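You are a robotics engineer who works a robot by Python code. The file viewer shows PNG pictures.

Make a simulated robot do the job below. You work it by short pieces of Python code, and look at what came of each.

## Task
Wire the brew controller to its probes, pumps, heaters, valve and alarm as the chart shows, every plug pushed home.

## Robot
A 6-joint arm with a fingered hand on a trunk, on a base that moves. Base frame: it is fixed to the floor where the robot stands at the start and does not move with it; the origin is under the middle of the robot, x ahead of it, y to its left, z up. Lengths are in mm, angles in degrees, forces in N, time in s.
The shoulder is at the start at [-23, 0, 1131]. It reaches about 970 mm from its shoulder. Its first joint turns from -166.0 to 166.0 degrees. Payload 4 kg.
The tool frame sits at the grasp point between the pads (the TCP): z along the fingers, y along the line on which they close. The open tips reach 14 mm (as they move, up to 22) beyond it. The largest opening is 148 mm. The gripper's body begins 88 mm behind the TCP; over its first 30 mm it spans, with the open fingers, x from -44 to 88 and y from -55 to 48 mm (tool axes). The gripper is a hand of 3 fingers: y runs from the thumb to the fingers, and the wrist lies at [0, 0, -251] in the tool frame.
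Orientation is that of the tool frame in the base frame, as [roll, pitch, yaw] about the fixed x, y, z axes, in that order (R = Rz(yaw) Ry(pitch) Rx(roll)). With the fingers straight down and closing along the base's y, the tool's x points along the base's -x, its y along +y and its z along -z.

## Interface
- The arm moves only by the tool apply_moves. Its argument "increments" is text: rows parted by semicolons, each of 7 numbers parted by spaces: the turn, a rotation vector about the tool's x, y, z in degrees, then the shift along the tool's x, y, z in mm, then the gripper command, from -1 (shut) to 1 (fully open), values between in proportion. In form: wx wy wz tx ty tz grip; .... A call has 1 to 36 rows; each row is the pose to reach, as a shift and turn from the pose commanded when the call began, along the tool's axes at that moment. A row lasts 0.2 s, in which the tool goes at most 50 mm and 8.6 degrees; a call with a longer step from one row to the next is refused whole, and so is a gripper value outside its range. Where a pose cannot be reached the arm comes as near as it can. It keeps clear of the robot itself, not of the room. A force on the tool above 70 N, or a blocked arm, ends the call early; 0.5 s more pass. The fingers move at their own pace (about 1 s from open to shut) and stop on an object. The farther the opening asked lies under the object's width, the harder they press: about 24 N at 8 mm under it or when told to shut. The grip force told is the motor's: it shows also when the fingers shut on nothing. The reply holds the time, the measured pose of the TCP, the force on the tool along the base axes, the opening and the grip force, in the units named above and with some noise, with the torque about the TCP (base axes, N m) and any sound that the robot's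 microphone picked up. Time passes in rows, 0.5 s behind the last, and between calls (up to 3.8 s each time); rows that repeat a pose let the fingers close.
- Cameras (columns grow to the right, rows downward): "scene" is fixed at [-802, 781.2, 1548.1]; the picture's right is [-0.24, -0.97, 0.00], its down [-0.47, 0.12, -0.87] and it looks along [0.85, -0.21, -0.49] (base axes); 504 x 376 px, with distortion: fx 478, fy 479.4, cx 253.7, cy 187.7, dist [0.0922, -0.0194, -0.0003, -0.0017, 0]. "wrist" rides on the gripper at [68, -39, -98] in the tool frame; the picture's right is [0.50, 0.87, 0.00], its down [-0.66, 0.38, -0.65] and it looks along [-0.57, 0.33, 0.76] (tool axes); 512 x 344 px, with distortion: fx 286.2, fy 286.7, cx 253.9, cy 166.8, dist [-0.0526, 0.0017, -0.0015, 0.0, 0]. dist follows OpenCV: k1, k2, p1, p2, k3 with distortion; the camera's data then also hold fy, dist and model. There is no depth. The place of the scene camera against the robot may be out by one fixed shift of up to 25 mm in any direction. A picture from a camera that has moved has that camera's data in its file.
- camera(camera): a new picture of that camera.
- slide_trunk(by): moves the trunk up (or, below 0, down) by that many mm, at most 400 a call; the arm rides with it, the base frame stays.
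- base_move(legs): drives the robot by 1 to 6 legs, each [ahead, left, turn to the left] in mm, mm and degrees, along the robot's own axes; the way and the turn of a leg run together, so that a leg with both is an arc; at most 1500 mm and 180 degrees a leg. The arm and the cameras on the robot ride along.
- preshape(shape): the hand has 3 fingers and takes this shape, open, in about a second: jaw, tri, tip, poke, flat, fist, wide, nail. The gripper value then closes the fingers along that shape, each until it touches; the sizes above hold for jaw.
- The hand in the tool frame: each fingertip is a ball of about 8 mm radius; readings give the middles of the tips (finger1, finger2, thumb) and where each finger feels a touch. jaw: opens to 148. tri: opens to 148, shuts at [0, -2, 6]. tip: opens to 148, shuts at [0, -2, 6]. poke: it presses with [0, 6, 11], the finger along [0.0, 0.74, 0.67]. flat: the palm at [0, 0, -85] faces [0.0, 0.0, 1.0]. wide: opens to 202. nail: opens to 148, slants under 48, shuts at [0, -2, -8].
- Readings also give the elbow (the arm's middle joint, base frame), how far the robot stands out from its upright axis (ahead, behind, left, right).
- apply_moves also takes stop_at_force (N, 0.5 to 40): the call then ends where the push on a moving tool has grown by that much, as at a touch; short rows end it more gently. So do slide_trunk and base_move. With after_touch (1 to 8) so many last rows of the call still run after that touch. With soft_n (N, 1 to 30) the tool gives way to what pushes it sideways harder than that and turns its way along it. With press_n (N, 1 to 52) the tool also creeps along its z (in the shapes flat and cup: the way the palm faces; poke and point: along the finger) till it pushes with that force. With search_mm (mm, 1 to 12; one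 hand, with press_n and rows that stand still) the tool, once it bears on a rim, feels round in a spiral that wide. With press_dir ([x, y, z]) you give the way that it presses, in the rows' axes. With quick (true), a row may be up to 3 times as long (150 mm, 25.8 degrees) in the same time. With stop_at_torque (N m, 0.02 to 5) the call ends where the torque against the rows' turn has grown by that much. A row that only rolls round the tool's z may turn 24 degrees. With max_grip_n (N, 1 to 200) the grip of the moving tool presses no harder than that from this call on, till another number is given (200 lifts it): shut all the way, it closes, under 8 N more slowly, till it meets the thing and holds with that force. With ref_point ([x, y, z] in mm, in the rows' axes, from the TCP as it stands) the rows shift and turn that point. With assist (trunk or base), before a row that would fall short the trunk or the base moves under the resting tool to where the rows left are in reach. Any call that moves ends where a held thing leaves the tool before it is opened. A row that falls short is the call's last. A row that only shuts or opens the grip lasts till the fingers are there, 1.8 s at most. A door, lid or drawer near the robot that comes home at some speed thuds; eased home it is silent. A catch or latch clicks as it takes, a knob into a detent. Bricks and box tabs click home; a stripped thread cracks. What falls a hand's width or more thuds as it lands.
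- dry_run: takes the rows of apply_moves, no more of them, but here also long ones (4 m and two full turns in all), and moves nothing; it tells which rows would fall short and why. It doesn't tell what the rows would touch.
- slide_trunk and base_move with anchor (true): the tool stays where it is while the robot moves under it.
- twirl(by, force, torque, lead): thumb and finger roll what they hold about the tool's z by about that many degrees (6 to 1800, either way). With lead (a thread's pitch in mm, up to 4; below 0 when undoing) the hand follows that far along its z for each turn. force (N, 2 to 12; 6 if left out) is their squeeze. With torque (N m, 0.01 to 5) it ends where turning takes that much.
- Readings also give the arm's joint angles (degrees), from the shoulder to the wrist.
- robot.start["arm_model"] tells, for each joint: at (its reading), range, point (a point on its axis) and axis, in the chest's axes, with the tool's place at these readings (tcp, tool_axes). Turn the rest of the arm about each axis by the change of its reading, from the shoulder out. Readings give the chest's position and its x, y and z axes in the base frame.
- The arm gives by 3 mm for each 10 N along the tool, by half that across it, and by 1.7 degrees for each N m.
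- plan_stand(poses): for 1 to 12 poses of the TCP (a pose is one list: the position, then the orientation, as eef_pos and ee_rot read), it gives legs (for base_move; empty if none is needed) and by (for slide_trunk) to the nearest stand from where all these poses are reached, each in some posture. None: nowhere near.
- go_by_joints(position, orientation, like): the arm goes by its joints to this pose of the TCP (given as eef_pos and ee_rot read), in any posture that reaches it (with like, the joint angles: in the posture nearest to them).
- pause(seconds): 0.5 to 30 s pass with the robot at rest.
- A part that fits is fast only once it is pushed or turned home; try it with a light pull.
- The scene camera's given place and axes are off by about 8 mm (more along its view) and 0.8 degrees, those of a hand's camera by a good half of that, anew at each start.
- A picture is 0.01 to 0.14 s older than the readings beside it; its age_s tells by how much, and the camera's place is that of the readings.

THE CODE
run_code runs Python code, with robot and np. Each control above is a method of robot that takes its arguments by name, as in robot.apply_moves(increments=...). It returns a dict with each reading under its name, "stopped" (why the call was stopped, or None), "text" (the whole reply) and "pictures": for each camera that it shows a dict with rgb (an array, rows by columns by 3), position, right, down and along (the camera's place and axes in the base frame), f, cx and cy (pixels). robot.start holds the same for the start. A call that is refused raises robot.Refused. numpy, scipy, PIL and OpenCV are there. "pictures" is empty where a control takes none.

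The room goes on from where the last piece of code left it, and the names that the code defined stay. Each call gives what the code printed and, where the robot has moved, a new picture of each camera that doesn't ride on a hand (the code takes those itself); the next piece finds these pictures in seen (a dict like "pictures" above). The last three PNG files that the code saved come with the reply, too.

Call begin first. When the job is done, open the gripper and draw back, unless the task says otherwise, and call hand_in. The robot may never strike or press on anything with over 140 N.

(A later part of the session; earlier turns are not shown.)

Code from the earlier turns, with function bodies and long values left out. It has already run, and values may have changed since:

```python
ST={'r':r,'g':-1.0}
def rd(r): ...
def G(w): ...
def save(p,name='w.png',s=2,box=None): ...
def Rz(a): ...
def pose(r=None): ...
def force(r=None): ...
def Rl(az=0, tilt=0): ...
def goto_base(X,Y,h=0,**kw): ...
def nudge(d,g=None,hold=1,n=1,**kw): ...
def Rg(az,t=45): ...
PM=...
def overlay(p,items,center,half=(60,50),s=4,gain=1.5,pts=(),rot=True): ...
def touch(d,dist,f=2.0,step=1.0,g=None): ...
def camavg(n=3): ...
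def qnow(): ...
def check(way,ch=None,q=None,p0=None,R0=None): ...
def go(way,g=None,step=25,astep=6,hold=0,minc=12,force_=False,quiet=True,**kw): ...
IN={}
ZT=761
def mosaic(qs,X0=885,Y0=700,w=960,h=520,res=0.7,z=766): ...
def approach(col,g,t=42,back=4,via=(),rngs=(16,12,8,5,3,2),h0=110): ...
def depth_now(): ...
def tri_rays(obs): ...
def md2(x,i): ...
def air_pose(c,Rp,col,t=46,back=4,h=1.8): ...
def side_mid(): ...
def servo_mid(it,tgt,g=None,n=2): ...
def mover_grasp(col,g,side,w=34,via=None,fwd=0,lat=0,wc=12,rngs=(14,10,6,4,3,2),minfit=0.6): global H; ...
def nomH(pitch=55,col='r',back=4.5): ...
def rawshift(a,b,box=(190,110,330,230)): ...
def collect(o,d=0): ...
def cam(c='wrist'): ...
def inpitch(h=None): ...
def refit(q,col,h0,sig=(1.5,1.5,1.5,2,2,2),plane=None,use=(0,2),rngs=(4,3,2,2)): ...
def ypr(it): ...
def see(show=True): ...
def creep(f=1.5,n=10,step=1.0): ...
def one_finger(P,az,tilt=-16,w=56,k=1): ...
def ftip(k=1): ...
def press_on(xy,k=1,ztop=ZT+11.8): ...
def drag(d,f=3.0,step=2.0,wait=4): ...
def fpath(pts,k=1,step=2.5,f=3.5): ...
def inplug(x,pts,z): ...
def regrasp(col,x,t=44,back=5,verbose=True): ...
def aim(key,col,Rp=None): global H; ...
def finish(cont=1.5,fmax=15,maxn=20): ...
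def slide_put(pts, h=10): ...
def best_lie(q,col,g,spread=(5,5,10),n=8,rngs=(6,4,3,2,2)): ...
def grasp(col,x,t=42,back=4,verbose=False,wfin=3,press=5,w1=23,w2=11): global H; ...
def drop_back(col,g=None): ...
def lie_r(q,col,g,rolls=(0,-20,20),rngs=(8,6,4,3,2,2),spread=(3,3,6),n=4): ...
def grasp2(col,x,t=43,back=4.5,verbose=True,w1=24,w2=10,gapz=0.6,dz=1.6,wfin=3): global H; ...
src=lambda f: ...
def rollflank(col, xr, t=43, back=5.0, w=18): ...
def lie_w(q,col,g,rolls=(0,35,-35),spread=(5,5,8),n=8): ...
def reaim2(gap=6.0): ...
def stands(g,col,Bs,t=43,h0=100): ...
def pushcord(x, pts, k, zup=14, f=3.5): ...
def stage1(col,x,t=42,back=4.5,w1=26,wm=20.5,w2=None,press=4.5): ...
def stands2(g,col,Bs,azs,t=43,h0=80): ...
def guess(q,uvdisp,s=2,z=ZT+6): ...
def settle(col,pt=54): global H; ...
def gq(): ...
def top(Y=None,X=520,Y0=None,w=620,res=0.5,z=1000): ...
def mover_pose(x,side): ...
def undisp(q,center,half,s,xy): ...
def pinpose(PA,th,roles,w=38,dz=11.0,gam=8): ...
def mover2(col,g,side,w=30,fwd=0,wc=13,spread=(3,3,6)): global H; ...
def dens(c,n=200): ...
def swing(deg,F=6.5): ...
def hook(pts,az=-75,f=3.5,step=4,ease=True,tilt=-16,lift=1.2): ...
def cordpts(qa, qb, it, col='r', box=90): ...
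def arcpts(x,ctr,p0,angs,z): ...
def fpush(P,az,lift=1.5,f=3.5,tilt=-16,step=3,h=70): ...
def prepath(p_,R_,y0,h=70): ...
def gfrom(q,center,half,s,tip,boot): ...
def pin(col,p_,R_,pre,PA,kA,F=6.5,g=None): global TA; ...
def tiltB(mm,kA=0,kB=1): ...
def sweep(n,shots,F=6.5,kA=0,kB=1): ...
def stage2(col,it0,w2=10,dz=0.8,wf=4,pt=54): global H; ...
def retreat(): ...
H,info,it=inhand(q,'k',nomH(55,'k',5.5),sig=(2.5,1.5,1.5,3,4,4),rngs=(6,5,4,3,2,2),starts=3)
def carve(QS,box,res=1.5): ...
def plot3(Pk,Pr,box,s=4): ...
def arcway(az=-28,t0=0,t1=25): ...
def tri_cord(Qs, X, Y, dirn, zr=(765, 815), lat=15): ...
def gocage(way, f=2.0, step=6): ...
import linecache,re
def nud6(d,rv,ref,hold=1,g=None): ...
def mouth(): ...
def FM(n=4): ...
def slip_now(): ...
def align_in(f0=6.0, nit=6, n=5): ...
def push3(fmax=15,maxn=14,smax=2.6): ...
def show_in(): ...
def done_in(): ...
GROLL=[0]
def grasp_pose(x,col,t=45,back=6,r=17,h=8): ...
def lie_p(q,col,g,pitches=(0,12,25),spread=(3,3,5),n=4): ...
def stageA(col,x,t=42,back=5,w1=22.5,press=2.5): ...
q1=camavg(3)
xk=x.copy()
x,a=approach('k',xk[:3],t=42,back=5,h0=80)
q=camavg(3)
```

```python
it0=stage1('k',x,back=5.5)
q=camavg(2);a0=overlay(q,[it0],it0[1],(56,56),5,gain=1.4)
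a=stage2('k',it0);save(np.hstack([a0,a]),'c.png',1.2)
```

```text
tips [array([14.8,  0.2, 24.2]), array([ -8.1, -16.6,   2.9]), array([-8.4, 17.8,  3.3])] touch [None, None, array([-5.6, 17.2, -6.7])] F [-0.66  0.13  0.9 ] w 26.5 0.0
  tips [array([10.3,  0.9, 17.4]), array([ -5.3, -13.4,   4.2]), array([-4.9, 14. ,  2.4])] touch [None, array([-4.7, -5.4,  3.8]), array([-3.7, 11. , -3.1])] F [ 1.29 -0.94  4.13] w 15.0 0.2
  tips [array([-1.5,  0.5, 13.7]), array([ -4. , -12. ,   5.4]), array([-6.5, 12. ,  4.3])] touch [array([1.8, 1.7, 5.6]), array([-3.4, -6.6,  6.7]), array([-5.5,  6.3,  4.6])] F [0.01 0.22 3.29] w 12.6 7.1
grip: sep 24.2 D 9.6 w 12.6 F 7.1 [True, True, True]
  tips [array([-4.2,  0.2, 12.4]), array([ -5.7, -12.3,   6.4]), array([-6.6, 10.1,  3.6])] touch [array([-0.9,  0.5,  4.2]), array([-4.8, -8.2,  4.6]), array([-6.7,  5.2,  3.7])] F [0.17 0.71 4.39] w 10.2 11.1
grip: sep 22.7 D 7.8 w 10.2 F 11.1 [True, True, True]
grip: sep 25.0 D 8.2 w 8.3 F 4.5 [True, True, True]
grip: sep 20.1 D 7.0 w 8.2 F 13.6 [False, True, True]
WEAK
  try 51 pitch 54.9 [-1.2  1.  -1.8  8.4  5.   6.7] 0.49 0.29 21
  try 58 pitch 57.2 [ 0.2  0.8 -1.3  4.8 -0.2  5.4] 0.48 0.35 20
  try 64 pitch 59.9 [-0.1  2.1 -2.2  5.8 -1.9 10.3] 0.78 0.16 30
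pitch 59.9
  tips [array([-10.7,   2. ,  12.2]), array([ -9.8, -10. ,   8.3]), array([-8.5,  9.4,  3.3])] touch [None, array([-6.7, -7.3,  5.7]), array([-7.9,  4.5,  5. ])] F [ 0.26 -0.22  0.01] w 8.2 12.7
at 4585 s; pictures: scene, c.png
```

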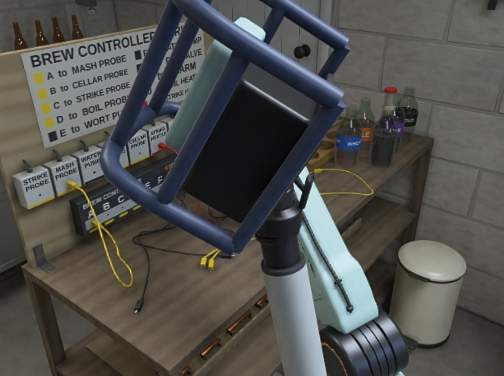

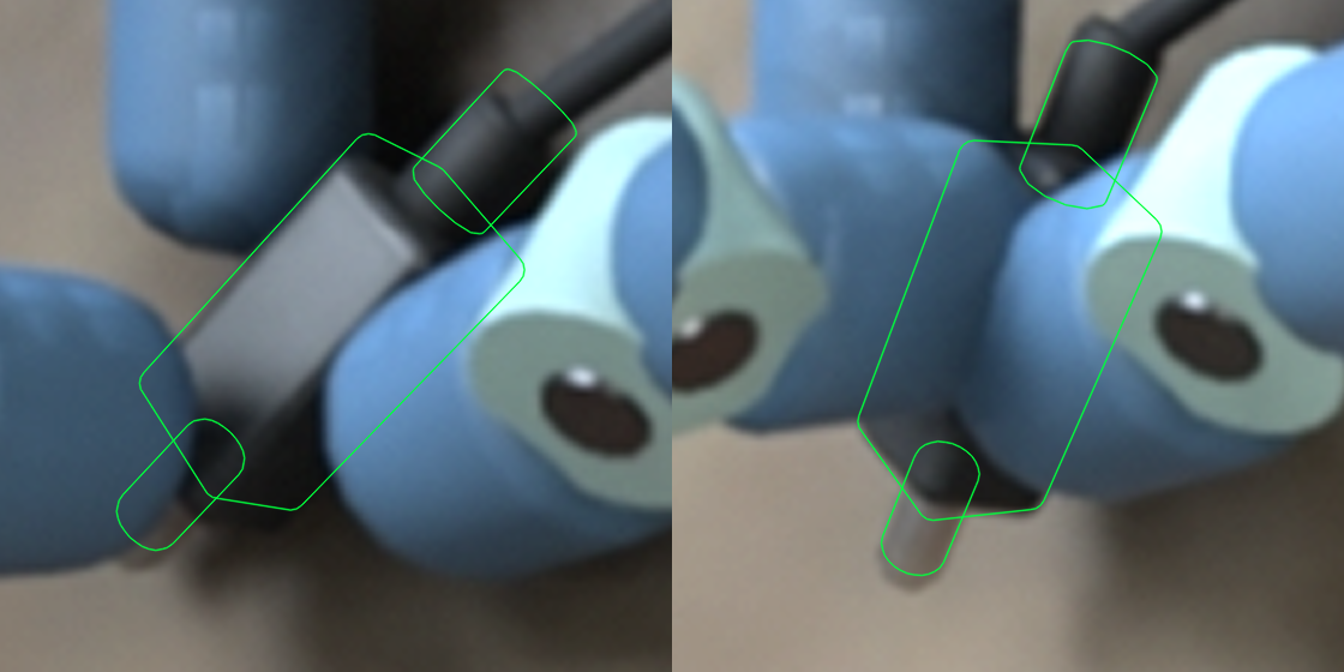

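```python
x,a=drop_back('k');save(a,'c.png',1.0)
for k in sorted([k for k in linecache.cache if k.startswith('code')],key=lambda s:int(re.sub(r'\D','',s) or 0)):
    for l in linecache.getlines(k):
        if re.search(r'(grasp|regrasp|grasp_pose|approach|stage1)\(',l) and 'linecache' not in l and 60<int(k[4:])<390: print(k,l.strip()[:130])
```

```text
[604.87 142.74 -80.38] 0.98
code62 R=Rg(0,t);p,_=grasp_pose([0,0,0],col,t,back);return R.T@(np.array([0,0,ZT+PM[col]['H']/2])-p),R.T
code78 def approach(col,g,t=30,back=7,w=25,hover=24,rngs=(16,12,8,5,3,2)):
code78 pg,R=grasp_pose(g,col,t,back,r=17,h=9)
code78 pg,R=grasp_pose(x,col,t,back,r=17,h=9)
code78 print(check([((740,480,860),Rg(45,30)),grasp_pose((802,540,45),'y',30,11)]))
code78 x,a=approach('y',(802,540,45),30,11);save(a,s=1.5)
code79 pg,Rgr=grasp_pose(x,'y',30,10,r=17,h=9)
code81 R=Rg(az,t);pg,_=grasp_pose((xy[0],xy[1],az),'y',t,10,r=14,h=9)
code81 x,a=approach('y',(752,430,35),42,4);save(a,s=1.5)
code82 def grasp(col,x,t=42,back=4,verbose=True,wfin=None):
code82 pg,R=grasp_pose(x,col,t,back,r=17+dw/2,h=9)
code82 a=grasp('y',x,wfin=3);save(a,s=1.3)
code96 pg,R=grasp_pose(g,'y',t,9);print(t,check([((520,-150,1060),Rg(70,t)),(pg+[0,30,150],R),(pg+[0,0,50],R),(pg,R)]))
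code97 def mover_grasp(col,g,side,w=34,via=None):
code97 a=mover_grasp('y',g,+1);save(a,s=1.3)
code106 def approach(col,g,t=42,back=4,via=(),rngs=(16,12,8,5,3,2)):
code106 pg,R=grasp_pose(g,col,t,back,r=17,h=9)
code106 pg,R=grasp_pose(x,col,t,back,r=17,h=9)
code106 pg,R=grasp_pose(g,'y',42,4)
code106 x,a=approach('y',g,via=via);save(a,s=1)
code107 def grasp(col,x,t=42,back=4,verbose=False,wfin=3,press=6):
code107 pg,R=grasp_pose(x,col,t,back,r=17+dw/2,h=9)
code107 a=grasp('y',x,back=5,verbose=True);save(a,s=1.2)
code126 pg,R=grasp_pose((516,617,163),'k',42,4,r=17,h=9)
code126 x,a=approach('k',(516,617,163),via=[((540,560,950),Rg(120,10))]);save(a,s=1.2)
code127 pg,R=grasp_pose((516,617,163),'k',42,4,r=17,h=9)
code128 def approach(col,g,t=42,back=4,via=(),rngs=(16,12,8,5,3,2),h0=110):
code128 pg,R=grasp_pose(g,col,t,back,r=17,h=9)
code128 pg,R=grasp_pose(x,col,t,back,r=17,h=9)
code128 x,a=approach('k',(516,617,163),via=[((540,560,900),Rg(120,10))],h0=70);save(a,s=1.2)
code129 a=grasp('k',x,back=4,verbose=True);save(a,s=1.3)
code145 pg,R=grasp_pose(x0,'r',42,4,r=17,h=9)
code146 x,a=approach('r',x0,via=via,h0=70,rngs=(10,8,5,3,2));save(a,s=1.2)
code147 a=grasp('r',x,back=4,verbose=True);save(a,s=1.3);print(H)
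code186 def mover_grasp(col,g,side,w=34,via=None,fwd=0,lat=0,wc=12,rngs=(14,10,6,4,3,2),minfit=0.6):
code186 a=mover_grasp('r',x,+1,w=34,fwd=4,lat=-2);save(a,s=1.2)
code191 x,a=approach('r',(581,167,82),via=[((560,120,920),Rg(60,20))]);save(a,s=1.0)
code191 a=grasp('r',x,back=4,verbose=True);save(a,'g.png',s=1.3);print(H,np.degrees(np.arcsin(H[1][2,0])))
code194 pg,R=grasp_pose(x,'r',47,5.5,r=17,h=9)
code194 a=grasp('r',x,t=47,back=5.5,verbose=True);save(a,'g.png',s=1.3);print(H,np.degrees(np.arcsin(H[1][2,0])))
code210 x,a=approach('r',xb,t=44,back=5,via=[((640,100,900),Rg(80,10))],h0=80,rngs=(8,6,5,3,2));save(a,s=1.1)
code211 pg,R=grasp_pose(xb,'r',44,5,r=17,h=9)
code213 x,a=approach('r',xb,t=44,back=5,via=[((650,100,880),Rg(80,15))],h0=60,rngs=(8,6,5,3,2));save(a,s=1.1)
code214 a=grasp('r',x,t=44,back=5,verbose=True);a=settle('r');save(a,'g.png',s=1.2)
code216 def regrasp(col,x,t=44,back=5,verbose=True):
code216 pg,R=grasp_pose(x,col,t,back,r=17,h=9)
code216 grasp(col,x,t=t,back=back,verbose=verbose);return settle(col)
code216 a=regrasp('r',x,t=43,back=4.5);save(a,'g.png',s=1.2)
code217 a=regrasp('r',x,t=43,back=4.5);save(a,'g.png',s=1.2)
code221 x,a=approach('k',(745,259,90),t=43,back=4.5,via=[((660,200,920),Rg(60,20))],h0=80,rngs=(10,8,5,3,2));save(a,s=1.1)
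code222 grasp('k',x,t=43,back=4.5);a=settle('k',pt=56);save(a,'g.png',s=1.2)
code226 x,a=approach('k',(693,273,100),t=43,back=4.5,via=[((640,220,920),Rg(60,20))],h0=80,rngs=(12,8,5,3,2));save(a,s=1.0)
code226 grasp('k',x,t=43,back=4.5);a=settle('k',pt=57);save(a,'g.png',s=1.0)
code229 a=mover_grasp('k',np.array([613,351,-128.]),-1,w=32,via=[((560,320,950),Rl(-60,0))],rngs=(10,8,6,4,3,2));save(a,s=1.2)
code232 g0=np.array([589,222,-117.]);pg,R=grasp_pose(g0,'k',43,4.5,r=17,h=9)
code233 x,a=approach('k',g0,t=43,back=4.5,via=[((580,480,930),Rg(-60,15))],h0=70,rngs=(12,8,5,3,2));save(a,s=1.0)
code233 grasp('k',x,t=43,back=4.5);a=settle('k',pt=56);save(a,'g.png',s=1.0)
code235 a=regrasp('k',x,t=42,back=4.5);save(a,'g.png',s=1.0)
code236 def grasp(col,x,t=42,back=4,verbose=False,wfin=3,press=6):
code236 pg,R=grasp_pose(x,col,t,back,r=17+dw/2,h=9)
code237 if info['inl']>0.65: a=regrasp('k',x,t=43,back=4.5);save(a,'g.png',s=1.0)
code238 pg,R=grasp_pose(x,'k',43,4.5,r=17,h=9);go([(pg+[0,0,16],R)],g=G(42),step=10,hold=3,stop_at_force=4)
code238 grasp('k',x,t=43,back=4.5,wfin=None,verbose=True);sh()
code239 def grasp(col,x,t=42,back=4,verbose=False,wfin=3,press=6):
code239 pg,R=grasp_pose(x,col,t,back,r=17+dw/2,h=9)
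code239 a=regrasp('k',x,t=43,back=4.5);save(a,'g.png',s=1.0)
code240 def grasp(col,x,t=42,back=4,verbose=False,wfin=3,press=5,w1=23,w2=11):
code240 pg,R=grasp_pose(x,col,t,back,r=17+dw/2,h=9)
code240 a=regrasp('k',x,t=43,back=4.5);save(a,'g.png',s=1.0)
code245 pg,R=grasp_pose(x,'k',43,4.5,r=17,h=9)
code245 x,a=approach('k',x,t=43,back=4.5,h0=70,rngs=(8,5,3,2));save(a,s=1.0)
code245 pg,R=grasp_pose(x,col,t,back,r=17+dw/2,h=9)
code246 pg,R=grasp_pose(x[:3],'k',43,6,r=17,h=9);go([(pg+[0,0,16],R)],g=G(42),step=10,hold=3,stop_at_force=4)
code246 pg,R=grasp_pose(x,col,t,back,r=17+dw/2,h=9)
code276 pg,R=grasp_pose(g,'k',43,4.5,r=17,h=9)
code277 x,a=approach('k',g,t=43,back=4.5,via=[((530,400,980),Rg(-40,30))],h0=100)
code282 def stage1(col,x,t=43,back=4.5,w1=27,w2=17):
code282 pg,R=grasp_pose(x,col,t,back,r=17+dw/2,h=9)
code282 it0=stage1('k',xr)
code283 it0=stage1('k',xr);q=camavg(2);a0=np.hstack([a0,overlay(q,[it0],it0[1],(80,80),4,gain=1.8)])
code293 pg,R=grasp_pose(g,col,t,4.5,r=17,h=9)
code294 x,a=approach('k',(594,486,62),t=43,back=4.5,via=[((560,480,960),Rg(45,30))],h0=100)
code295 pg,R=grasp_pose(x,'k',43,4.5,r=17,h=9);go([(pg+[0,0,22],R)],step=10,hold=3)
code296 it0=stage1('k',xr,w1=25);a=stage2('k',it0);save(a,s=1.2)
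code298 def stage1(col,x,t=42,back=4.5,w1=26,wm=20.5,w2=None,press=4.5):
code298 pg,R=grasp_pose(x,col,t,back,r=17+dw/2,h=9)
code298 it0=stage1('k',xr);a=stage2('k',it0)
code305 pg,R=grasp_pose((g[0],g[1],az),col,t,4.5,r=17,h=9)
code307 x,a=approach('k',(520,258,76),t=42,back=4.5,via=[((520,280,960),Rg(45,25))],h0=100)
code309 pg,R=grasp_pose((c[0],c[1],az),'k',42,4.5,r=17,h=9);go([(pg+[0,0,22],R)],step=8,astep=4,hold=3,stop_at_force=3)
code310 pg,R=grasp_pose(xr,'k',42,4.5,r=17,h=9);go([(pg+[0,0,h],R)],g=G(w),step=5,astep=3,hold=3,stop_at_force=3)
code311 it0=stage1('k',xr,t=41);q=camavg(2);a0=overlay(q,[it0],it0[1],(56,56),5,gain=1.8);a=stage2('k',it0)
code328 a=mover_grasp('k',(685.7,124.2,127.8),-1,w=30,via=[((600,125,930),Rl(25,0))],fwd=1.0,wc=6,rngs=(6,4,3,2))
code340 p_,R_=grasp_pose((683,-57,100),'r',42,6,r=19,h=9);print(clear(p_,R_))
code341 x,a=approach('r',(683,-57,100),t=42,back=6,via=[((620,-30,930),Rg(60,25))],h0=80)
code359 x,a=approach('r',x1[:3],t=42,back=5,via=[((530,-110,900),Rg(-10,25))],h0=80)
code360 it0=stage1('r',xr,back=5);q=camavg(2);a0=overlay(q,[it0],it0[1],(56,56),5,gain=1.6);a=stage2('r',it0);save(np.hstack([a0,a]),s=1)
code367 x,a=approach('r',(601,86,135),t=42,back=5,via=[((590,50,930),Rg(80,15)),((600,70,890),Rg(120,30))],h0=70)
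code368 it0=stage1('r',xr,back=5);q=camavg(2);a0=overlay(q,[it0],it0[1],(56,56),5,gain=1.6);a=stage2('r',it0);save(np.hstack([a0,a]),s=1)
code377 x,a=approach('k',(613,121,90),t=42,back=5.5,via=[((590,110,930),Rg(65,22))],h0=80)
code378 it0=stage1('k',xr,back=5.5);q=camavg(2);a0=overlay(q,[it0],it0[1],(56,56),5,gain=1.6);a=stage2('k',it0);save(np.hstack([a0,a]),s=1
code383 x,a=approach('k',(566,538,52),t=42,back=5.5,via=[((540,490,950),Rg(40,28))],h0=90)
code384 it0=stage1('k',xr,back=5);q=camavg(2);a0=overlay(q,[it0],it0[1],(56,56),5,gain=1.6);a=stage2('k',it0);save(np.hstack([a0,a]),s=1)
at 4592 s; pictures: scene, c.png
```

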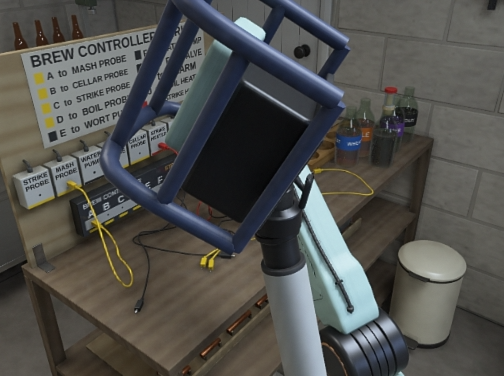

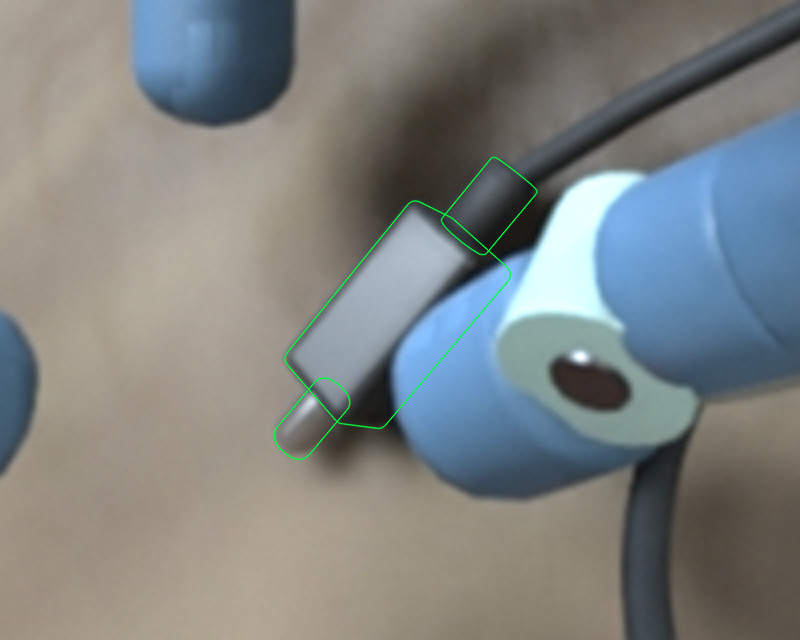

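```python
import io,contextlib
def st():
    r=ST['r'];t=np.array(r['fingertips']);sep=np.linalg.norm(t[1]-t[2]);D=np.linalg.norm(t[0]-(t[1]+t[2])/2)
    return sep,D,r['grip_width'],r['grip_force'],sum(v is not None for v in (r.get('touch') or [None]*3))
def stm(n=3):
    a=[]
    for i in range(n): rd(robot.pause(seconds=0.5));a.append(st())
    return np.mean(a,0)
def zs():
    p,R=pose();t=np.array(ST['r']['fingertips']);return [(p+R@v)[2]-ZT-5.9 for v in t]
LOG=[]
def trial(col,x,t=42,roll=1.5,back=5.5,press=4.5,dz=0.8,w1=26,wm=20.5,w2=10,w3=6.5,wf=4,lift=9):
    global H
    GROLL[0]=roll;dw=(PM[col]['W']-12.3)*1.155;s=[]
    def rec(n): s.append('%s[z %.1f %.1f sep %.1f D %.1f w %.1f F %.0f Fz %.0f]'%(n,*zs()[1:],*st()[:4],force()[2]))
    with contextlib.redirect_stdout(io.StringIO()):
        pg,R=grasp_pose(x,col,t,back,r=17+dw/2,h=9)
        go([(pg+[0,0,16],R)],g=G(38+dw),step=6,astep=3,hold=4,stop_at_force=3)
        xr,info,itr=lie_w(camavg(2),col,x[:3],rolls=(0,),spread=(1.5,1.5,3),n=3)
        if info['inl']>0.75: x=xr
        it0=stage1(col,x,t=t,back=back,w1=w1,wm=wm,press=press);rec('s1')
        nudge([0,0,-dz],g=G(w2+dw),hold=4);rec('c1')
        if w3 is not None and ST['r']['grip_force']<14: nudge([0,0,0],g=G(w3+dw),hold=4);rec('c2');wf=min(wf,w3-3.1)
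        p,Rm=pose();H=(Rm.T@(it0[1]-p),Rm.T@it0[2])
        nudge([0,0,lift],n=4,hold=2);rec('up')
        nudge([0,0,0],g=G(wf+dw),hold=5);nudge([0,0,3],hold=2)
        sep,D,w,F,n=stm()
    good=bool(sep>=21.7+dw*0.8 and D>=8.7 and w>=10.5+dw*0.6 and F>13 and n>2.5);IN['good']=good
    print('t%g roll%g back%g press%g dz%g wm%g w2%g fit%.2f'%(t,roll,back,press,dz,wm,w2,info['inl']),'->','GOOD' if good else 'weak','sep %.1f D %.1f w %.1f F %.1f n %.1f'%(sep,D,w,F,n));print('    ',' '.join(s))
    LOG.append((col,t,roll,back,press,dz,wm,w2,good,sep,D,w,F));return good,x
def putback(col,x,home):
    d=np.r_[np.clip(np.array(home[:2])-x[:2]-3*Rz(x[2])[:2,0],-8,8),0]
    if ST['r'].get('touch'): nudge(d,n=3,hold=1)
    else: d*=0
    touch([0,0,-1],20,1.5);dw=(PM[col]['W']-12.3)*1.155
    nudge([0,0,1],g=G(27+dw),hold=3);nudge([0,0,20],n=3,g=G(44+dw),hold=3)
    q=camavg(2);x2,info,it=best_lie(q,col,(x[0]+d[0],x[1]+d[1],x[2]),n=12);IN['img']=overlay(q,[it],it[1],(100,80),4)
    print('   lies',x2.round(1),info['inl'])
    if info['inl']<0.7: save(IN['img'],'c.png',1);raise RuntimeError('poor fit')
    return x2
home=(598,140)
for kw in (dict(t=44,roll=2,back=8,press=8,dz=1.5),dict(t=50,roll=2,back=7,press=6,dz=1.0),dict(t=40,roll=2,back=8,press=8,dz=1.5)):
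    good,x=trial('k',x,**kw)
    if good: save(settle('k',50),'c.png',1.2);break
    x=putback('k',x,home)
else: save(IN['img'],'c.png',1)
```

```text
t44 roll2 back8 press8 dz1.5 wm20.5 w210 fit0.93 -> weak sep 24.0 D 8.2 w 9.5 F 10.7 n 3.0
     s1[z 2.6 3.7 sep 26.2 D 21.3 w 16.6 F 1 Fz 7] c1[z 3.3 2.9 sep 22.0 D 10.4 w 15.0 F 16 Fz 7] up[z 9.9 10.2 sep 23.5 D 10.2 w 12.0 F 5 Fz -0]
   lies [598.2 141.2 -78.7] 0.92
Traceback (most recent call last):
  File "code464", line 43, in <module>
    good,x=trial('k',x,**kw)
           ~~~~~^^^^^^^^^^^^
  File "code464", line 18, in trial
    go([(pg+[0,0,16],R)],g=G(38+dw),step=6,astep=3,hold=4,stop_at_force=3)
    ~~^^^^^^^^^^^^^^^^^^^^^^^^^^^^^^^^^^^^^^^^^^^^^^^^^^^^^^^^^^^^^^^^^^^^
  File "code66", line 31, in go
    if (bad or not t.startswith('every row')) and not force_: raise RuntimeError(str((w,t)))
                                                              ^^^^^^^^^^^^^^^^^^^^^^^^^^^^^^
RuntimeError: ({'air': 524, 'amber': 653, 'stout': 766, 'pale': 547, 'wheat': 443, 'panel': 172, 'table': 23, 'lim': -2, 'j6': 37, 'err': np.float64(0.0), 'q': array([ 22.,  22.,  99., -70.,  37., 175.])}, 'every row is in reach')
at 4616 s; pictures: scene
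```

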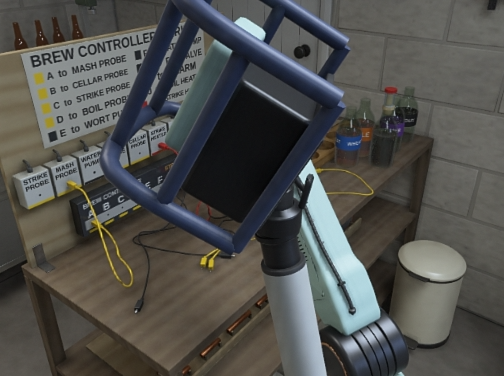

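```python
def trial(col,x,t=42,roll=1.5,back=5.5,press=4.5,dz=0.8,w1=26,wm=20.5,w2=10,wb=None,wf=4,lift=9):
    global H
    GROLL[0]=roll;dw=(PM[col]['W']-12.3)*1.155;s=[]
    def rec(n): s.append('%s[z %.1f %.1f sep %.1f D %.1f w %.1f F %.0f Fz %.0f]'%(n,*zs()[1:],*st()[:4],force()[2]))
    with contextlib.redirect_stdout(io.StringIO()):
        pg,R=grasp_pose(x,col,t,back,r=17+dw/2,h=9)
        go([(pg+[0,0,16],R)],g=G(38+dw),step=6,astep=3,hold=4,stop_at_force=3)
        xr,info,itr=lie_w(camavg(2),col,x[:3],rolls=(0,),spread=(1.5,1.5,3),n=3)
        if info['inl']>0.75: x=xr
        it0=stage1(col,x,t=t,back=back,w1=w1,wm=wm,press=press);rec('s1')
        nudge([0,0,-dz],g=G(w2+dw),hold=4);rec('c1')
        if wb is not None: nudge([0,0,0],g=G(wb+dw),hold=4);rec('c2')
        p,Rm=pose();H=(Rm.T@(it0[1]-p),Rm.T@it0[2])
        nudge([0,0,lift],n=4,hold=2);rec('up')
        if wf is not None and (wb is None or wf<wb-3): nudge([0,0,0],g=G(wf+dw),hold=5)
        nudge([0,0,3],hold=2)
        sep,D,w,F,n=stm()
    good=bool(sep>=21.7+dw*0.8 and D>=8.7 and w>=10.5+dw*0.6 and F>13 and n>2.5);IN['good']=good
    print('t%g roll%g back%g press%g dz%g wm%g w2%g wb%s fit%.2f'%(t,roll,back,press,dz,wm,w2,wb,info['inl']),'->','GOOD' if good else 'weak','sep %.1f D %.1f w %.1f F %.1f n %.1f'%(sep,D,w,F,n));print('    ',' '.join(s))
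    LOG.append((col,t,roll,back,press,dz,wm,w2,wb,good,sep,D,w,F));return good,x
for kw in (dict(t=44,roll=1.5,back=8,press=8,dz=1.5,wb=4),dict(t=42,roll=1.5,back=8,press=9,dz=1.5,wb=6)):
    good,x=trial('k',x,**kw)
    if good: save(settle('k',50),'c.png',1.2);break
    x=putback('k',x,home)
else: save(IN['img'],'c.png',1)
```

```text
t44 roll1.5 back8 press8 dz1.5 wm20.5 w210 wb4 fit0.91 -> weak sep 16.8 D 15.0 w 5.0 F 0.1 n 1.0
     s1[z 2.1 3.3 sep 27.7 D 22.5 w 15.7 F 0 Fz 9] c1[z 3.0 2.3 sep 23.9 D 11.6 w 13.6 F 10 Fz 8] c2[z 5.1 3.6 sep 22.6 D 9.5 w 13.7 F 24 Fz 10] up[z 15.9 12.0 sep 12.3 D 8.3 w 5.8 F 17 Fz 0]
   lies [599.9 147.6 -92.6] 1.0
t42 roll1.5 back8 press9 dz1.5 wm20.5 w210 wb6 fit0.91 -> weak sep 20.1 D 11.0 w 7.2 F 3.0 n 2.0
     s1[z 1.8 3.8 sep 30.6 D 27.2 w 20.8 F 0 Fz 9] c1[z 2.6 1.8 sep 23.6 D 11.4 w 13.6 F 12 Fz 7] c2[z 4.4 2.6 sep 23.1 D 9.5 w 13.0 F 20 Fz 8] up[z 12.0 9.6 sep 20.0 D 8.4 w 8.3 F 5 Fz 0]
   lies [603.2 141.2 -84. ] 0.94
at 4663 s; pictures: scene, c.png
```

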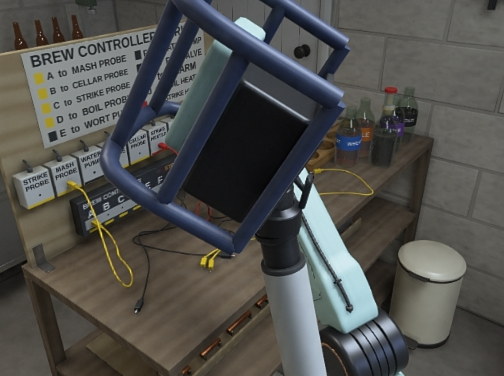

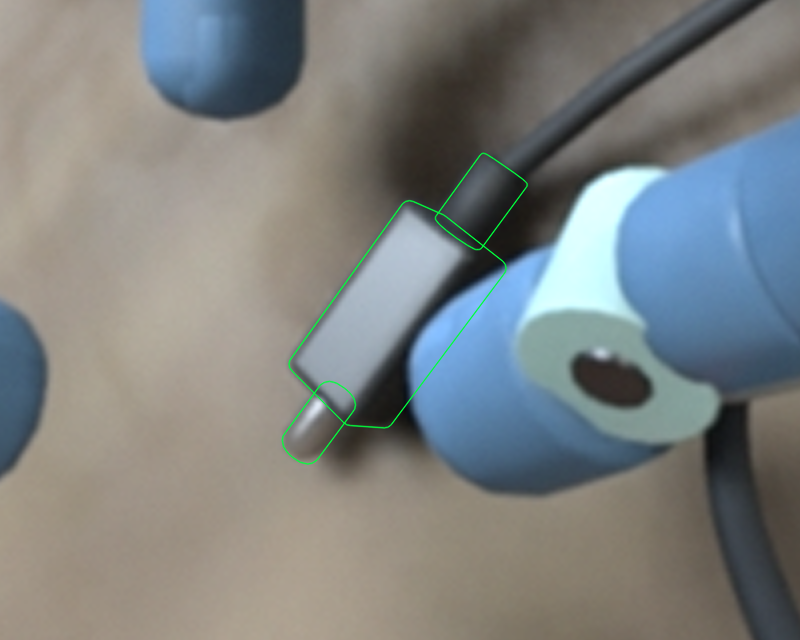

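```python
GROLL[0]=1
for t in (48,53):
    print(t);stands(x,'k',[(85,517),(85,580),(85,640),(50,600)],t=t,h0=30)
```

```text
48
(85, 517) {'panel': 162, 'table': 8, 'lim': 0, 'j6': 39, 'err': np.float64(0.3), 'q': array([ 21.,  26.,  93., -63.,  42., 171.])}
(85, 580) {'panel': 162, 'table': 8, 'lim': 7, 'j6': 37, 'err': np.float64(0.3), 'q': array([ 27.,  29.,  87., -60.,  39., 164.])}
(85, 640) {'panel': 162, 'table': 8, 'lim': 16, 'j6': 35, 'err': np.float64(0.0), 'q': array([ 33.,  34.,  79., -55.,  36., 156.])}
(50, 600) {'panel': 162, 'table': 8, 'lim': 15, 'j6': 39, 'err': np.float64(0.3), 'q': array([ 27.,  35.,  76., -55.,  42., 157.])}
53
(85, 517) {'panel': 163, 'table': 5, 'lim': -8, 'j6': 39, 'err': np.float64(0.3), 'q': array([ 19.,  26.,  95., -71.,  45., 180.])}
(85, 580) {'panel': 163, 'table': 5, 'lim': -2, 'j6': 36, 'err': np.float64(0.3), 'q': array([ 26.,  30.,  89., -70.,  41., 175.])}
(85, 640) {'panel': 163, 'table': 5, 'lim': 4, 'j6': 33, 'err': np.float64(0.3), 'q': array([ 31.,  34.,  82., -67.,  37., 167.])}
(50, 600) {'panel': 163, 'table': 5, 'lim': 5, 'j6': 38, 'err': np.float64(0.2), 'q': array([ 26.,  35.,  79., -65.,  42., 167.])}
at 4663 s; pictures: none, as the robot has not moved
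```

```python
nudge([0,0,40],n=2,hold=0)
goto_base(65,630,anchor=True)
q=camavg(2);x,info,it=best_lie(q,'k',x[:3],n=12);print(x,info['inl'])
for kw in (dict(t=52,roll=1,back=6,press=7,dz=1.0),dict(t=48,roll=1,back=7,press=8,dz=1.5)):
    good,x=trial('k',x,**kw)
    if good: save(settle('k',53),'c.png',1.2);break
    x=putback('k',x,home)
else: save(IN['img'],'c.png',1)
```

```text
base [ 66.62 633.55   0.25]
[ 608.88   86.56 -100.7 ] 0.0
code57:99: RuntimeWarning: invalid value encountered in sqrt
  try: sd=np.sqrt(np.diag(np.linalg.inv(s.jac.T@s.jac)))*0.5
t52 roll1 back6 press7 dz1 wm20.5 w210 wbNone fit0.00 -> weak sep 16.3 D 14.9 w 5.5 F 0.0 n 0.0
     s1[z 2.6 2.8 sep 30.7 D 26.9 w 19.4 F 0 Fz 6] c1[z 5.1 3.9 sep 11.5 D 8.9 w 15.3 F 23 Fz -0] up[z 9.1 9.0 sep 22.5 D 19.2 w 9.8 F 0 Fz -0]
   lies [588.7 -33.3 -95.2] 0.0
Traceback (most recent call last):
  File "code469", line 7, in <module>
    x=putback('k',x,home)
  File "code464", line 39, in putback
    if info['inl']<0.7: save(IN['img'],'c.png',1);raise RuntimeError('poor fit')
                                                  ^^^^^^^^^^^^^^^^^^^^^^^^^^^^^^
RuntimeError: poor fit
at 4692 s; pictures: scene, c.png
```

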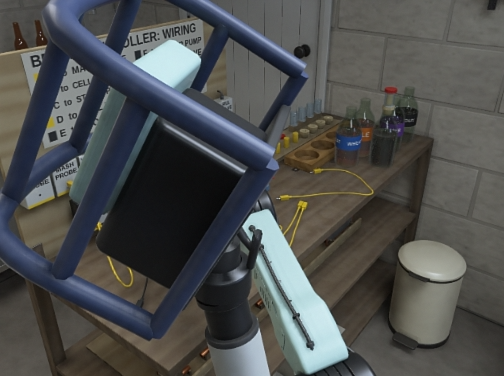

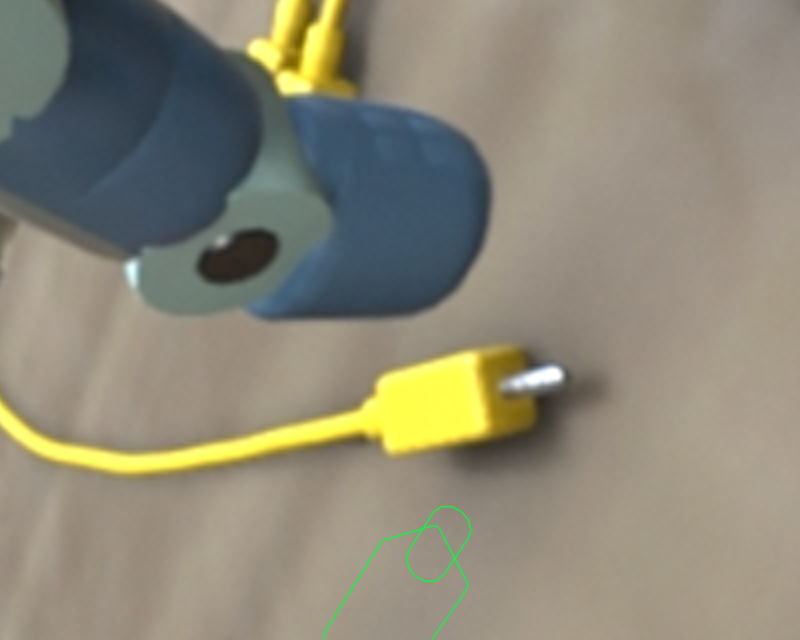

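```python
p,R=pose();go([(p+[0,0,50],R)],step=20)
x,a=approach('k',(603.2,141.2,-84),t=50,back=6,h0=70)
for kw in (dict(t=52,roll=1,back=6,press=7,dz=1.0),dict(t=48,roll=1,back=7,press=8,dz=1.5)):
    good,x=trial('k',x,**kw)
    if good: save(settle('k',53),'c.png',1.2);break
    x=putback('k',x,home)
else: save(IN['img'],'c.png',1)
```

```text
far [603.8  141.71 -84.45] 1.0 0.06
near [602.95 142.16 -84.26] 0.94 0.19
t52 roll1 back6 press7 dz1 wm20.5 w210 wbNone fit0.96 -> weak sep 23.3 D 8.7 w 8.4 F 8.6 n 3.0
     s1[z 2.2 2.5 sep 30.3 D 26.5 w 19.8 F 0 Fz 7] c1[z 3.6 2.6 sep 23.2 D 10.7 w 13.6 F 12 Fz 3] up[z 11.0 8.6 sep 25.6 D 13.5 w 10.6 F 3 Fz -0]
   lies [598.6 143.8 -86.3] 0.94
t48 roll1 back7 press8 dz1.5 wm20.5 w210 wbNone fit0.95 -> weak sep 23.9 D 9.2 w 8.5 F 9.0 n 3.0
     s1[z 1.7 2.1 sep 31.0 D 26.9 w 21.2 F 0 Fz 9] c1[z 3.6 3.6 sep 24.1 D 11.1 w 11.7 F 6 Fz 6] up[z 7.6 9.3 sep 25.3 D 17.5 w 9.3 F 1 Fz 0]
   lies [599.7 143.7 -88.9] 0.96
at 4746 s; pictures: scene, c.png
```

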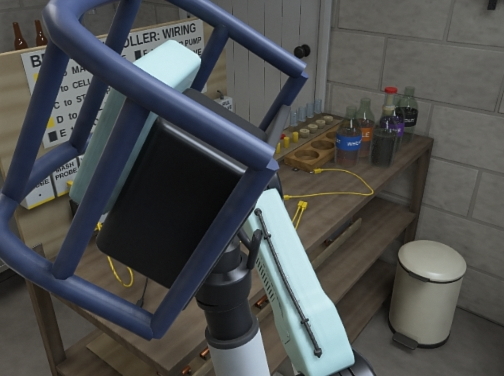

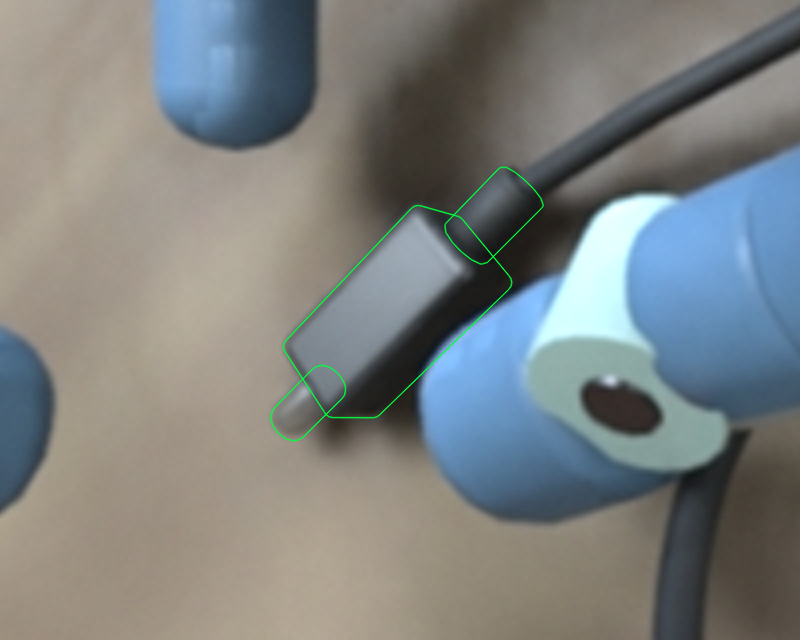

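```python
def trial2(col,x,t=46,roll=1,back=7,press=8,dz=1.5,w1=26,wm=20.5,F0=11,Fs=(13,15,17),lift=9,pre=10):
    global H
    GROLL[0]=roll;dw=(PM[col]['W']-12.3)*1.155;s=[]
    def rec(n,m=1):
        v=stm(m) if m>1 else st();s.append('%s[z %.1f %.1f sep %.1f D %.1f w %.1f F %.0f n%.0f Fz %.0f]'%(n,*zs()[1:],*v,force()[2]));return v
    with contextlib.redirect_stdout(io.StringIO()):
        pg,R=grasp_pose(x,col,t,back,r=17+dw/2,h=9)
        go([(pg+[0,0,16],R)],g=G(38+dw),step=6,astep=3,hold=4,stop_at_force=3)
        xr,info,itr=lie_w(camavg(2),col,x[:3],rolls=(0,),spread=(1.5,1.5,3),n=3)
        if info['inl']<0.7: raise RuntimeError('poor fit')
        x=xr
        it0=stage1(col,x,t=t,back=back,w1=w1,wm=wm,press=press);rec('s1')
        if pre is not None: nudge([0,0,-dz],g=G(pre+dw),hold=4,max_grip_n=F0);rec('c1');dz=0
        nudge([0,0,-dz],g=-1,hold=5,max_grip_n=F0);rec('c2',2)
        p,Rm=pose();H=(Rm.T@(it0[1]-p),Rm.T@it0[2])
        nudge([0,0,lift],n=6,hold=2);v=rec('up',3)
        for F_ in Fs:
            if v[1]<8.9 or v[0]<21.8+dw*.8 or v[4]<2.5: break
            nudge([0,0,0.5],hold=3,max_grip_n=F_);v=rec('F%g'%F_,3)
    sep,D,w,F,n=v
    good=bool(sep>=21.7+dw*0.8 and D>=8.7 and F>13 and n>2.5);IN['good']=good
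    print('t%g roll%g back%g press%g F0 %g fit%.2f'%(t,roll,back,press,F0,info['inl']),'->','GOOD' if good else 'weak');print('    ','\n     '.join(s))
    return good,x
good,x=trial2('k',x)
if ST['r'].get('touch'): save(settle('k',53),'c.png',1.2)
```

```text
t46 roll1 back7 press8 F0 11 fit0.91 -> weak
     s1[z 3.4 3.5 sep 25.2 D 23.5 w 17.1 F 0 n2 Fz 8]
     c1[z 2.6 2.5 sep 23.3 D 11.3 w 15.6 F 11 n3 Fz 7]
     c2[z 2.6 2.5 sep 23.3 D 11.3 w 15.6 F 11 n3 Fz 7]
     up[z 8.1 6.8 sep 23.8 D 10.3 w 11.8 F 9 n3 Fz -0]
     F13[z 8.6 7.9 sep 23.3 D 8.6 w 10.6 F 9 n3 Fz -0]
  try 50 pitch 52.9 [ 0.9  0.6 -2.3  1.3  3.4 -7.1] 0.43 0.16 17
  try 57 pitch 60.8 [ 1.1  0.4 -0.9 -3.6  3.9 -1.2] 0.48 0.16 19
  try 63 pitch 63.2 [ 0.8  0.6 -0.8 -1.8  0.3 -0.4] 0.67 0.34 23
pitch 63.2
  tips [array([-11.4,   1.6,  11.7]), array([-10. , -12.3,   3.8]), array([-11. ,  10.9,   3.2])] touch [array([-5.4, -2.7,  6.8]), array([-10.6,  -6.8,   4.1]), array([-11.8,   5.7,   2.9])] F [ 0.2   0.18 -0.07] w 10.6 8.9
at 4767 s; pictures: scene, c.png
```

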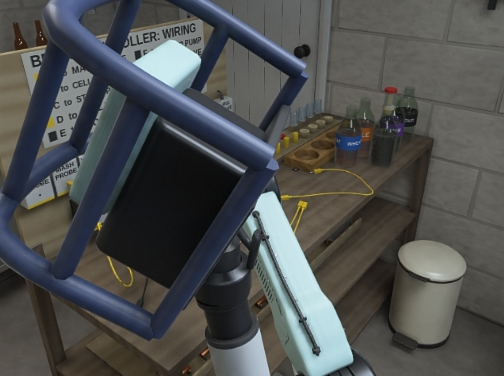

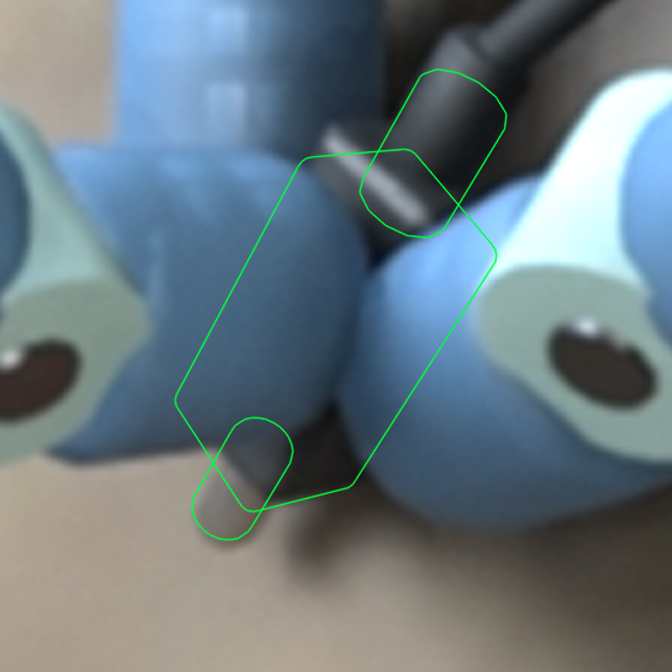

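```python
x=putback('k',x,home)
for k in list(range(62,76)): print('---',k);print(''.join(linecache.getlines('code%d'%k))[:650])
```

```text
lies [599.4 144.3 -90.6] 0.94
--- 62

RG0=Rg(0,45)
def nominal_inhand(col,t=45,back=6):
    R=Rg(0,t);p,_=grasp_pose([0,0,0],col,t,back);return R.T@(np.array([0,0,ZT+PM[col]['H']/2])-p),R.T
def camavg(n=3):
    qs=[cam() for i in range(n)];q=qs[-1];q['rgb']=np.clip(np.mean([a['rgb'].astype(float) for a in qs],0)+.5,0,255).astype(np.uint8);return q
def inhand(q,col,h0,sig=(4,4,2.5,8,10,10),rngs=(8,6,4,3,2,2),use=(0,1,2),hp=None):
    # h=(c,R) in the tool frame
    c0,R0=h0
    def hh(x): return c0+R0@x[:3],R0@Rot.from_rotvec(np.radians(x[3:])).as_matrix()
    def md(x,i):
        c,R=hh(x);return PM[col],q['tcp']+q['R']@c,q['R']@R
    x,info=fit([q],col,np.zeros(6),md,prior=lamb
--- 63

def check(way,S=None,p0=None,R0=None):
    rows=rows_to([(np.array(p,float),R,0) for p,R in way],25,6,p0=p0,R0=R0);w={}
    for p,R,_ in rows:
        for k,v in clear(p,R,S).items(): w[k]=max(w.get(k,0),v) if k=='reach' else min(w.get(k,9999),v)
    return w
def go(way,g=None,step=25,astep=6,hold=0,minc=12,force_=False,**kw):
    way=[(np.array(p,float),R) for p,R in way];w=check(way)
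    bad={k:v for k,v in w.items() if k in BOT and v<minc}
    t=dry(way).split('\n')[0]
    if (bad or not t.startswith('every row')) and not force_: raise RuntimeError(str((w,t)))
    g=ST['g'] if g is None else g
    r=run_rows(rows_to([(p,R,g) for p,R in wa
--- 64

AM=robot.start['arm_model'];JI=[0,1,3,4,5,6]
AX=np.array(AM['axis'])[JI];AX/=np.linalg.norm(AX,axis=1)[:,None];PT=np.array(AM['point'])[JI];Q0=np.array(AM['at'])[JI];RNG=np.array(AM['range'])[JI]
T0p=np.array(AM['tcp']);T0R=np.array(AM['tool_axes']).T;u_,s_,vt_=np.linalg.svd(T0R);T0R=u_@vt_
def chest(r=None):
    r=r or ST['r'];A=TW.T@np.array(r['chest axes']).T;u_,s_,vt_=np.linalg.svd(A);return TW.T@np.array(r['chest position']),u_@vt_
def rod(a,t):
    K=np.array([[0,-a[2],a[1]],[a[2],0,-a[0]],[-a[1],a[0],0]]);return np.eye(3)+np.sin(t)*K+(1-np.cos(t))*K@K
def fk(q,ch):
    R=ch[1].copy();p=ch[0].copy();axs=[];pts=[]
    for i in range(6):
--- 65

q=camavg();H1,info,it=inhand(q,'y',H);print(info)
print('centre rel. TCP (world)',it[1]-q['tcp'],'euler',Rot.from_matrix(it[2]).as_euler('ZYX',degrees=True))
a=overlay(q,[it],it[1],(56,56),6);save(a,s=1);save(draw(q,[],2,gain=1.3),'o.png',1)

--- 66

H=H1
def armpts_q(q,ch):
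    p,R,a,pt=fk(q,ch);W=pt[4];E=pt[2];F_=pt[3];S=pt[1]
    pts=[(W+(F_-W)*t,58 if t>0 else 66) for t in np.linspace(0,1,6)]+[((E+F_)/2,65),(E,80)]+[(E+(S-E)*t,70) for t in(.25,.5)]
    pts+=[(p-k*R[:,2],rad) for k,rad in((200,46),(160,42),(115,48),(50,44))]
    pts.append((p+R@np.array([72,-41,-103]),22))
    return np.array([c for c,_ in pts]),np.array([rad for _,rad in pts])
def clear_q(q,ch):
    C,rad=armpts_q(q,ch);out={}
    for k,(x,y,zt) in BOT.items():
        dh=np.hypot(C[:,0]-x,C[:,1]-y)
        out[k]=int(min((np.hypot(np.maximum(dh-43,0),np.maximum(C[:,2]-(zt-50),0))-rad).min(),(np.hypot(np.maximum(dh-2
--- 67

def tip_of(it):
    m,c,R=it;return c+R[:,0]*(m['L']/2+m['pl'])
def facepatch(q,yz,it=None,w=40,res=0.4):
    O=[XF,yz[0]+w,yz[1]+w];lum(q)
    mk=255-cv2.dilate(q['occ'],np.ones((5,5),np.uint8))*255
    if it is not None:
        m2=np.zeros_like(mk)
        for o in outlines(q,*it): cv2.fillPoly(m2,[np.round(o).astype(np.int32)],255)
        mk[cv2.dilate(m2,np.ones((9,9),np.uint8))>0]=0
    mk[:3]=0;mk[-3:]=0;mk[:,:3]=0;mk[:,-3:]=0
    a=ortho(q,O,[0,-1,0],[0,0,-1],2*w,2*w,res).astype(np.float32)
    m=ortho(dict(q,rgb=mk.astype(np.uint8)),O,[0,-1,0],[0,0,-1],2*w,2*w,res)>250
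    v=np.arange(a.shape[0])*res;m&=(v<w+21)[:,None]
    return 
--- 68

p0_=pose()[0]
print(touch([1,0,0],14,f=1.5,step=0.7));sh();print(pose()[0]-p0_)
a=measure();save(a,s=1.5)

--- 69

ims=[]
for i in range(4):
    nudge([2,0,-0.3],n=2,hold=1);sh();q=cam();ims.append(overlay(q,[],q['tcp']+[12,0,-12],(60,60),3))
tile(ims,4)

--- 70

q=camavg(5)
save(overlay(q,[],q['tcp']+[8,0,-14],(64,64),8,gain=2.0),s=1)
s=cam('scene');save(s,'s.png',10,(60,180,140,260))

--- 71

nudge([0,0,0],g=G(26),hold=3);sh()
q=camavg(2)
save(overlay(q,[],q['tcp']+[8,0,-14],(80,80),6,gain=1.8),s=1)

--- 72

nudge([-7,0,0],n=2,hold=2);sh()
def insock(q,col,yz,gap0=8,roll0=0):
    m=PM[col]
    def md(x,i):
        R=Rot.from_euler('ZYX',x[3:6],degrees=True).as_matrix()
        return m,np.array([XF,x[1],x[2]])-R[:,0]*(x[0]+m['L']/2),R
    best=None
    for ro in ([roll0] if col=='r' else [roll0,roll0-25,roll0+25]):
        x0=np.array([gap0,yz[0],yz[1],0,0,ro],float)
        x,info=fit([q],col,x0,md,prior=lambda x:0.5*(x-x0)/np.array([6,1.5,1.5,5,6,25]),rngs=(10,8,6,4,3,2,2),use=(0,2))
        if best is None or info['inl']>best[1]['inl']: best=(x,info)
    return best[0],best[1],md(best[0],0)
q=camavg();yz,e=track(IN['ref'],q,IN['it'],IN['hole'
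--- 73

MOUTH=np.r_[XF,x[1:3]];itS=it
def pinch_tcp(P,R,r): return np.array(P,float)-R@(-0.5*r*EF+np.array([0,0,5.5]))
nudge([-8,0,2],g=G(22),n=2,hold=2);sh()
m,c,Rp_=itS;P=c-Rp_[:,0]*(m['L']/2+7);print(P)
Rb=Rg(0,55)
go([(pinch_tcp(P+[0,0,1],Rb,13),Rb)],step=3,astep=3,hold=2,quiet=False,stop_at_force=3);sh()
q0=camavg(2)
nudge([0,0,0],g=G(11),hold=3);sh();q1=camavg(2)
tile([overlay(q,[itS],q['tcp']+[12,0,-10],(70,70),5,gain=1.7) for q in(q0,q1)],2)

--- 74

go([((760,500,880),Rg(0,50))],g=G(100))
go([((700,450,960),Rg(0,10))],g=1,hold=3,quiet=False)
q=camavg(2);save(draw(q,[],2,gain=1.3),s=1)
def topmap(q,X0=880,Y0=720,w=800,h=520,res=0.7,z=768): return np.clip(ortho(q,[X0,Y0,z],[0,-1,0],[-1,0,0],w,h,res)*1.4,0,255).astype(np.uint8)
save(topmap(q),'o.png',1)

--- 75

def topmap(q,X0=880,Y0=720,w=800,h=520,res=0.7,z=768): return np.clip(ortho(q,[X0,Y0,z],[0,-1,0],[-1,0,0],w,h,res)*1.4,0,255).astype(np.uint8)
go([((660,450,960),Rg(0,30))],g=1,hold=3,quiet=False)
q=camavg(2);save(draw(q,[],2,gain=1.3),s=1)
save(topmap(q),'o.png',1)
at 4773 s; pictures: scene
```

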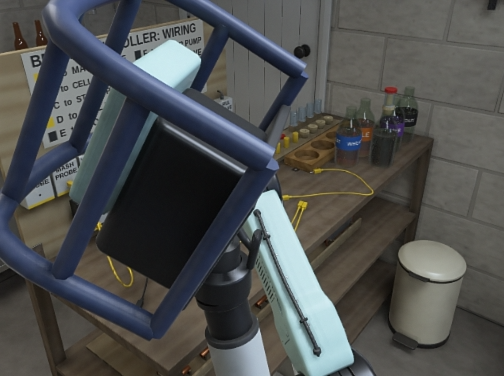

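```python
xk=x.copy();p,R=pose()
go([(p+[-20,20,70],R),((520,260,930),Rg(-60,25))],g=1,step=25,astep=8)
goto_base(75,560,anchor=True)
go([((500,230,900),Rl(-45,-5))],g=1,step=25,astep=8,hold=4);q1=camavg(3)
go([((470,200,900),Rl(-60,-5))],g=1,step=25,astep=8,hold=4);q2=camavg(3)
save(mosaic([q1,q2],X0=700,Y0=340,w=380,h=290,res=0.3),'o.png',1)
```

```text
base [ 69.67 559.57   0.05]
at 4783 s; pictures: scene, o.png
```

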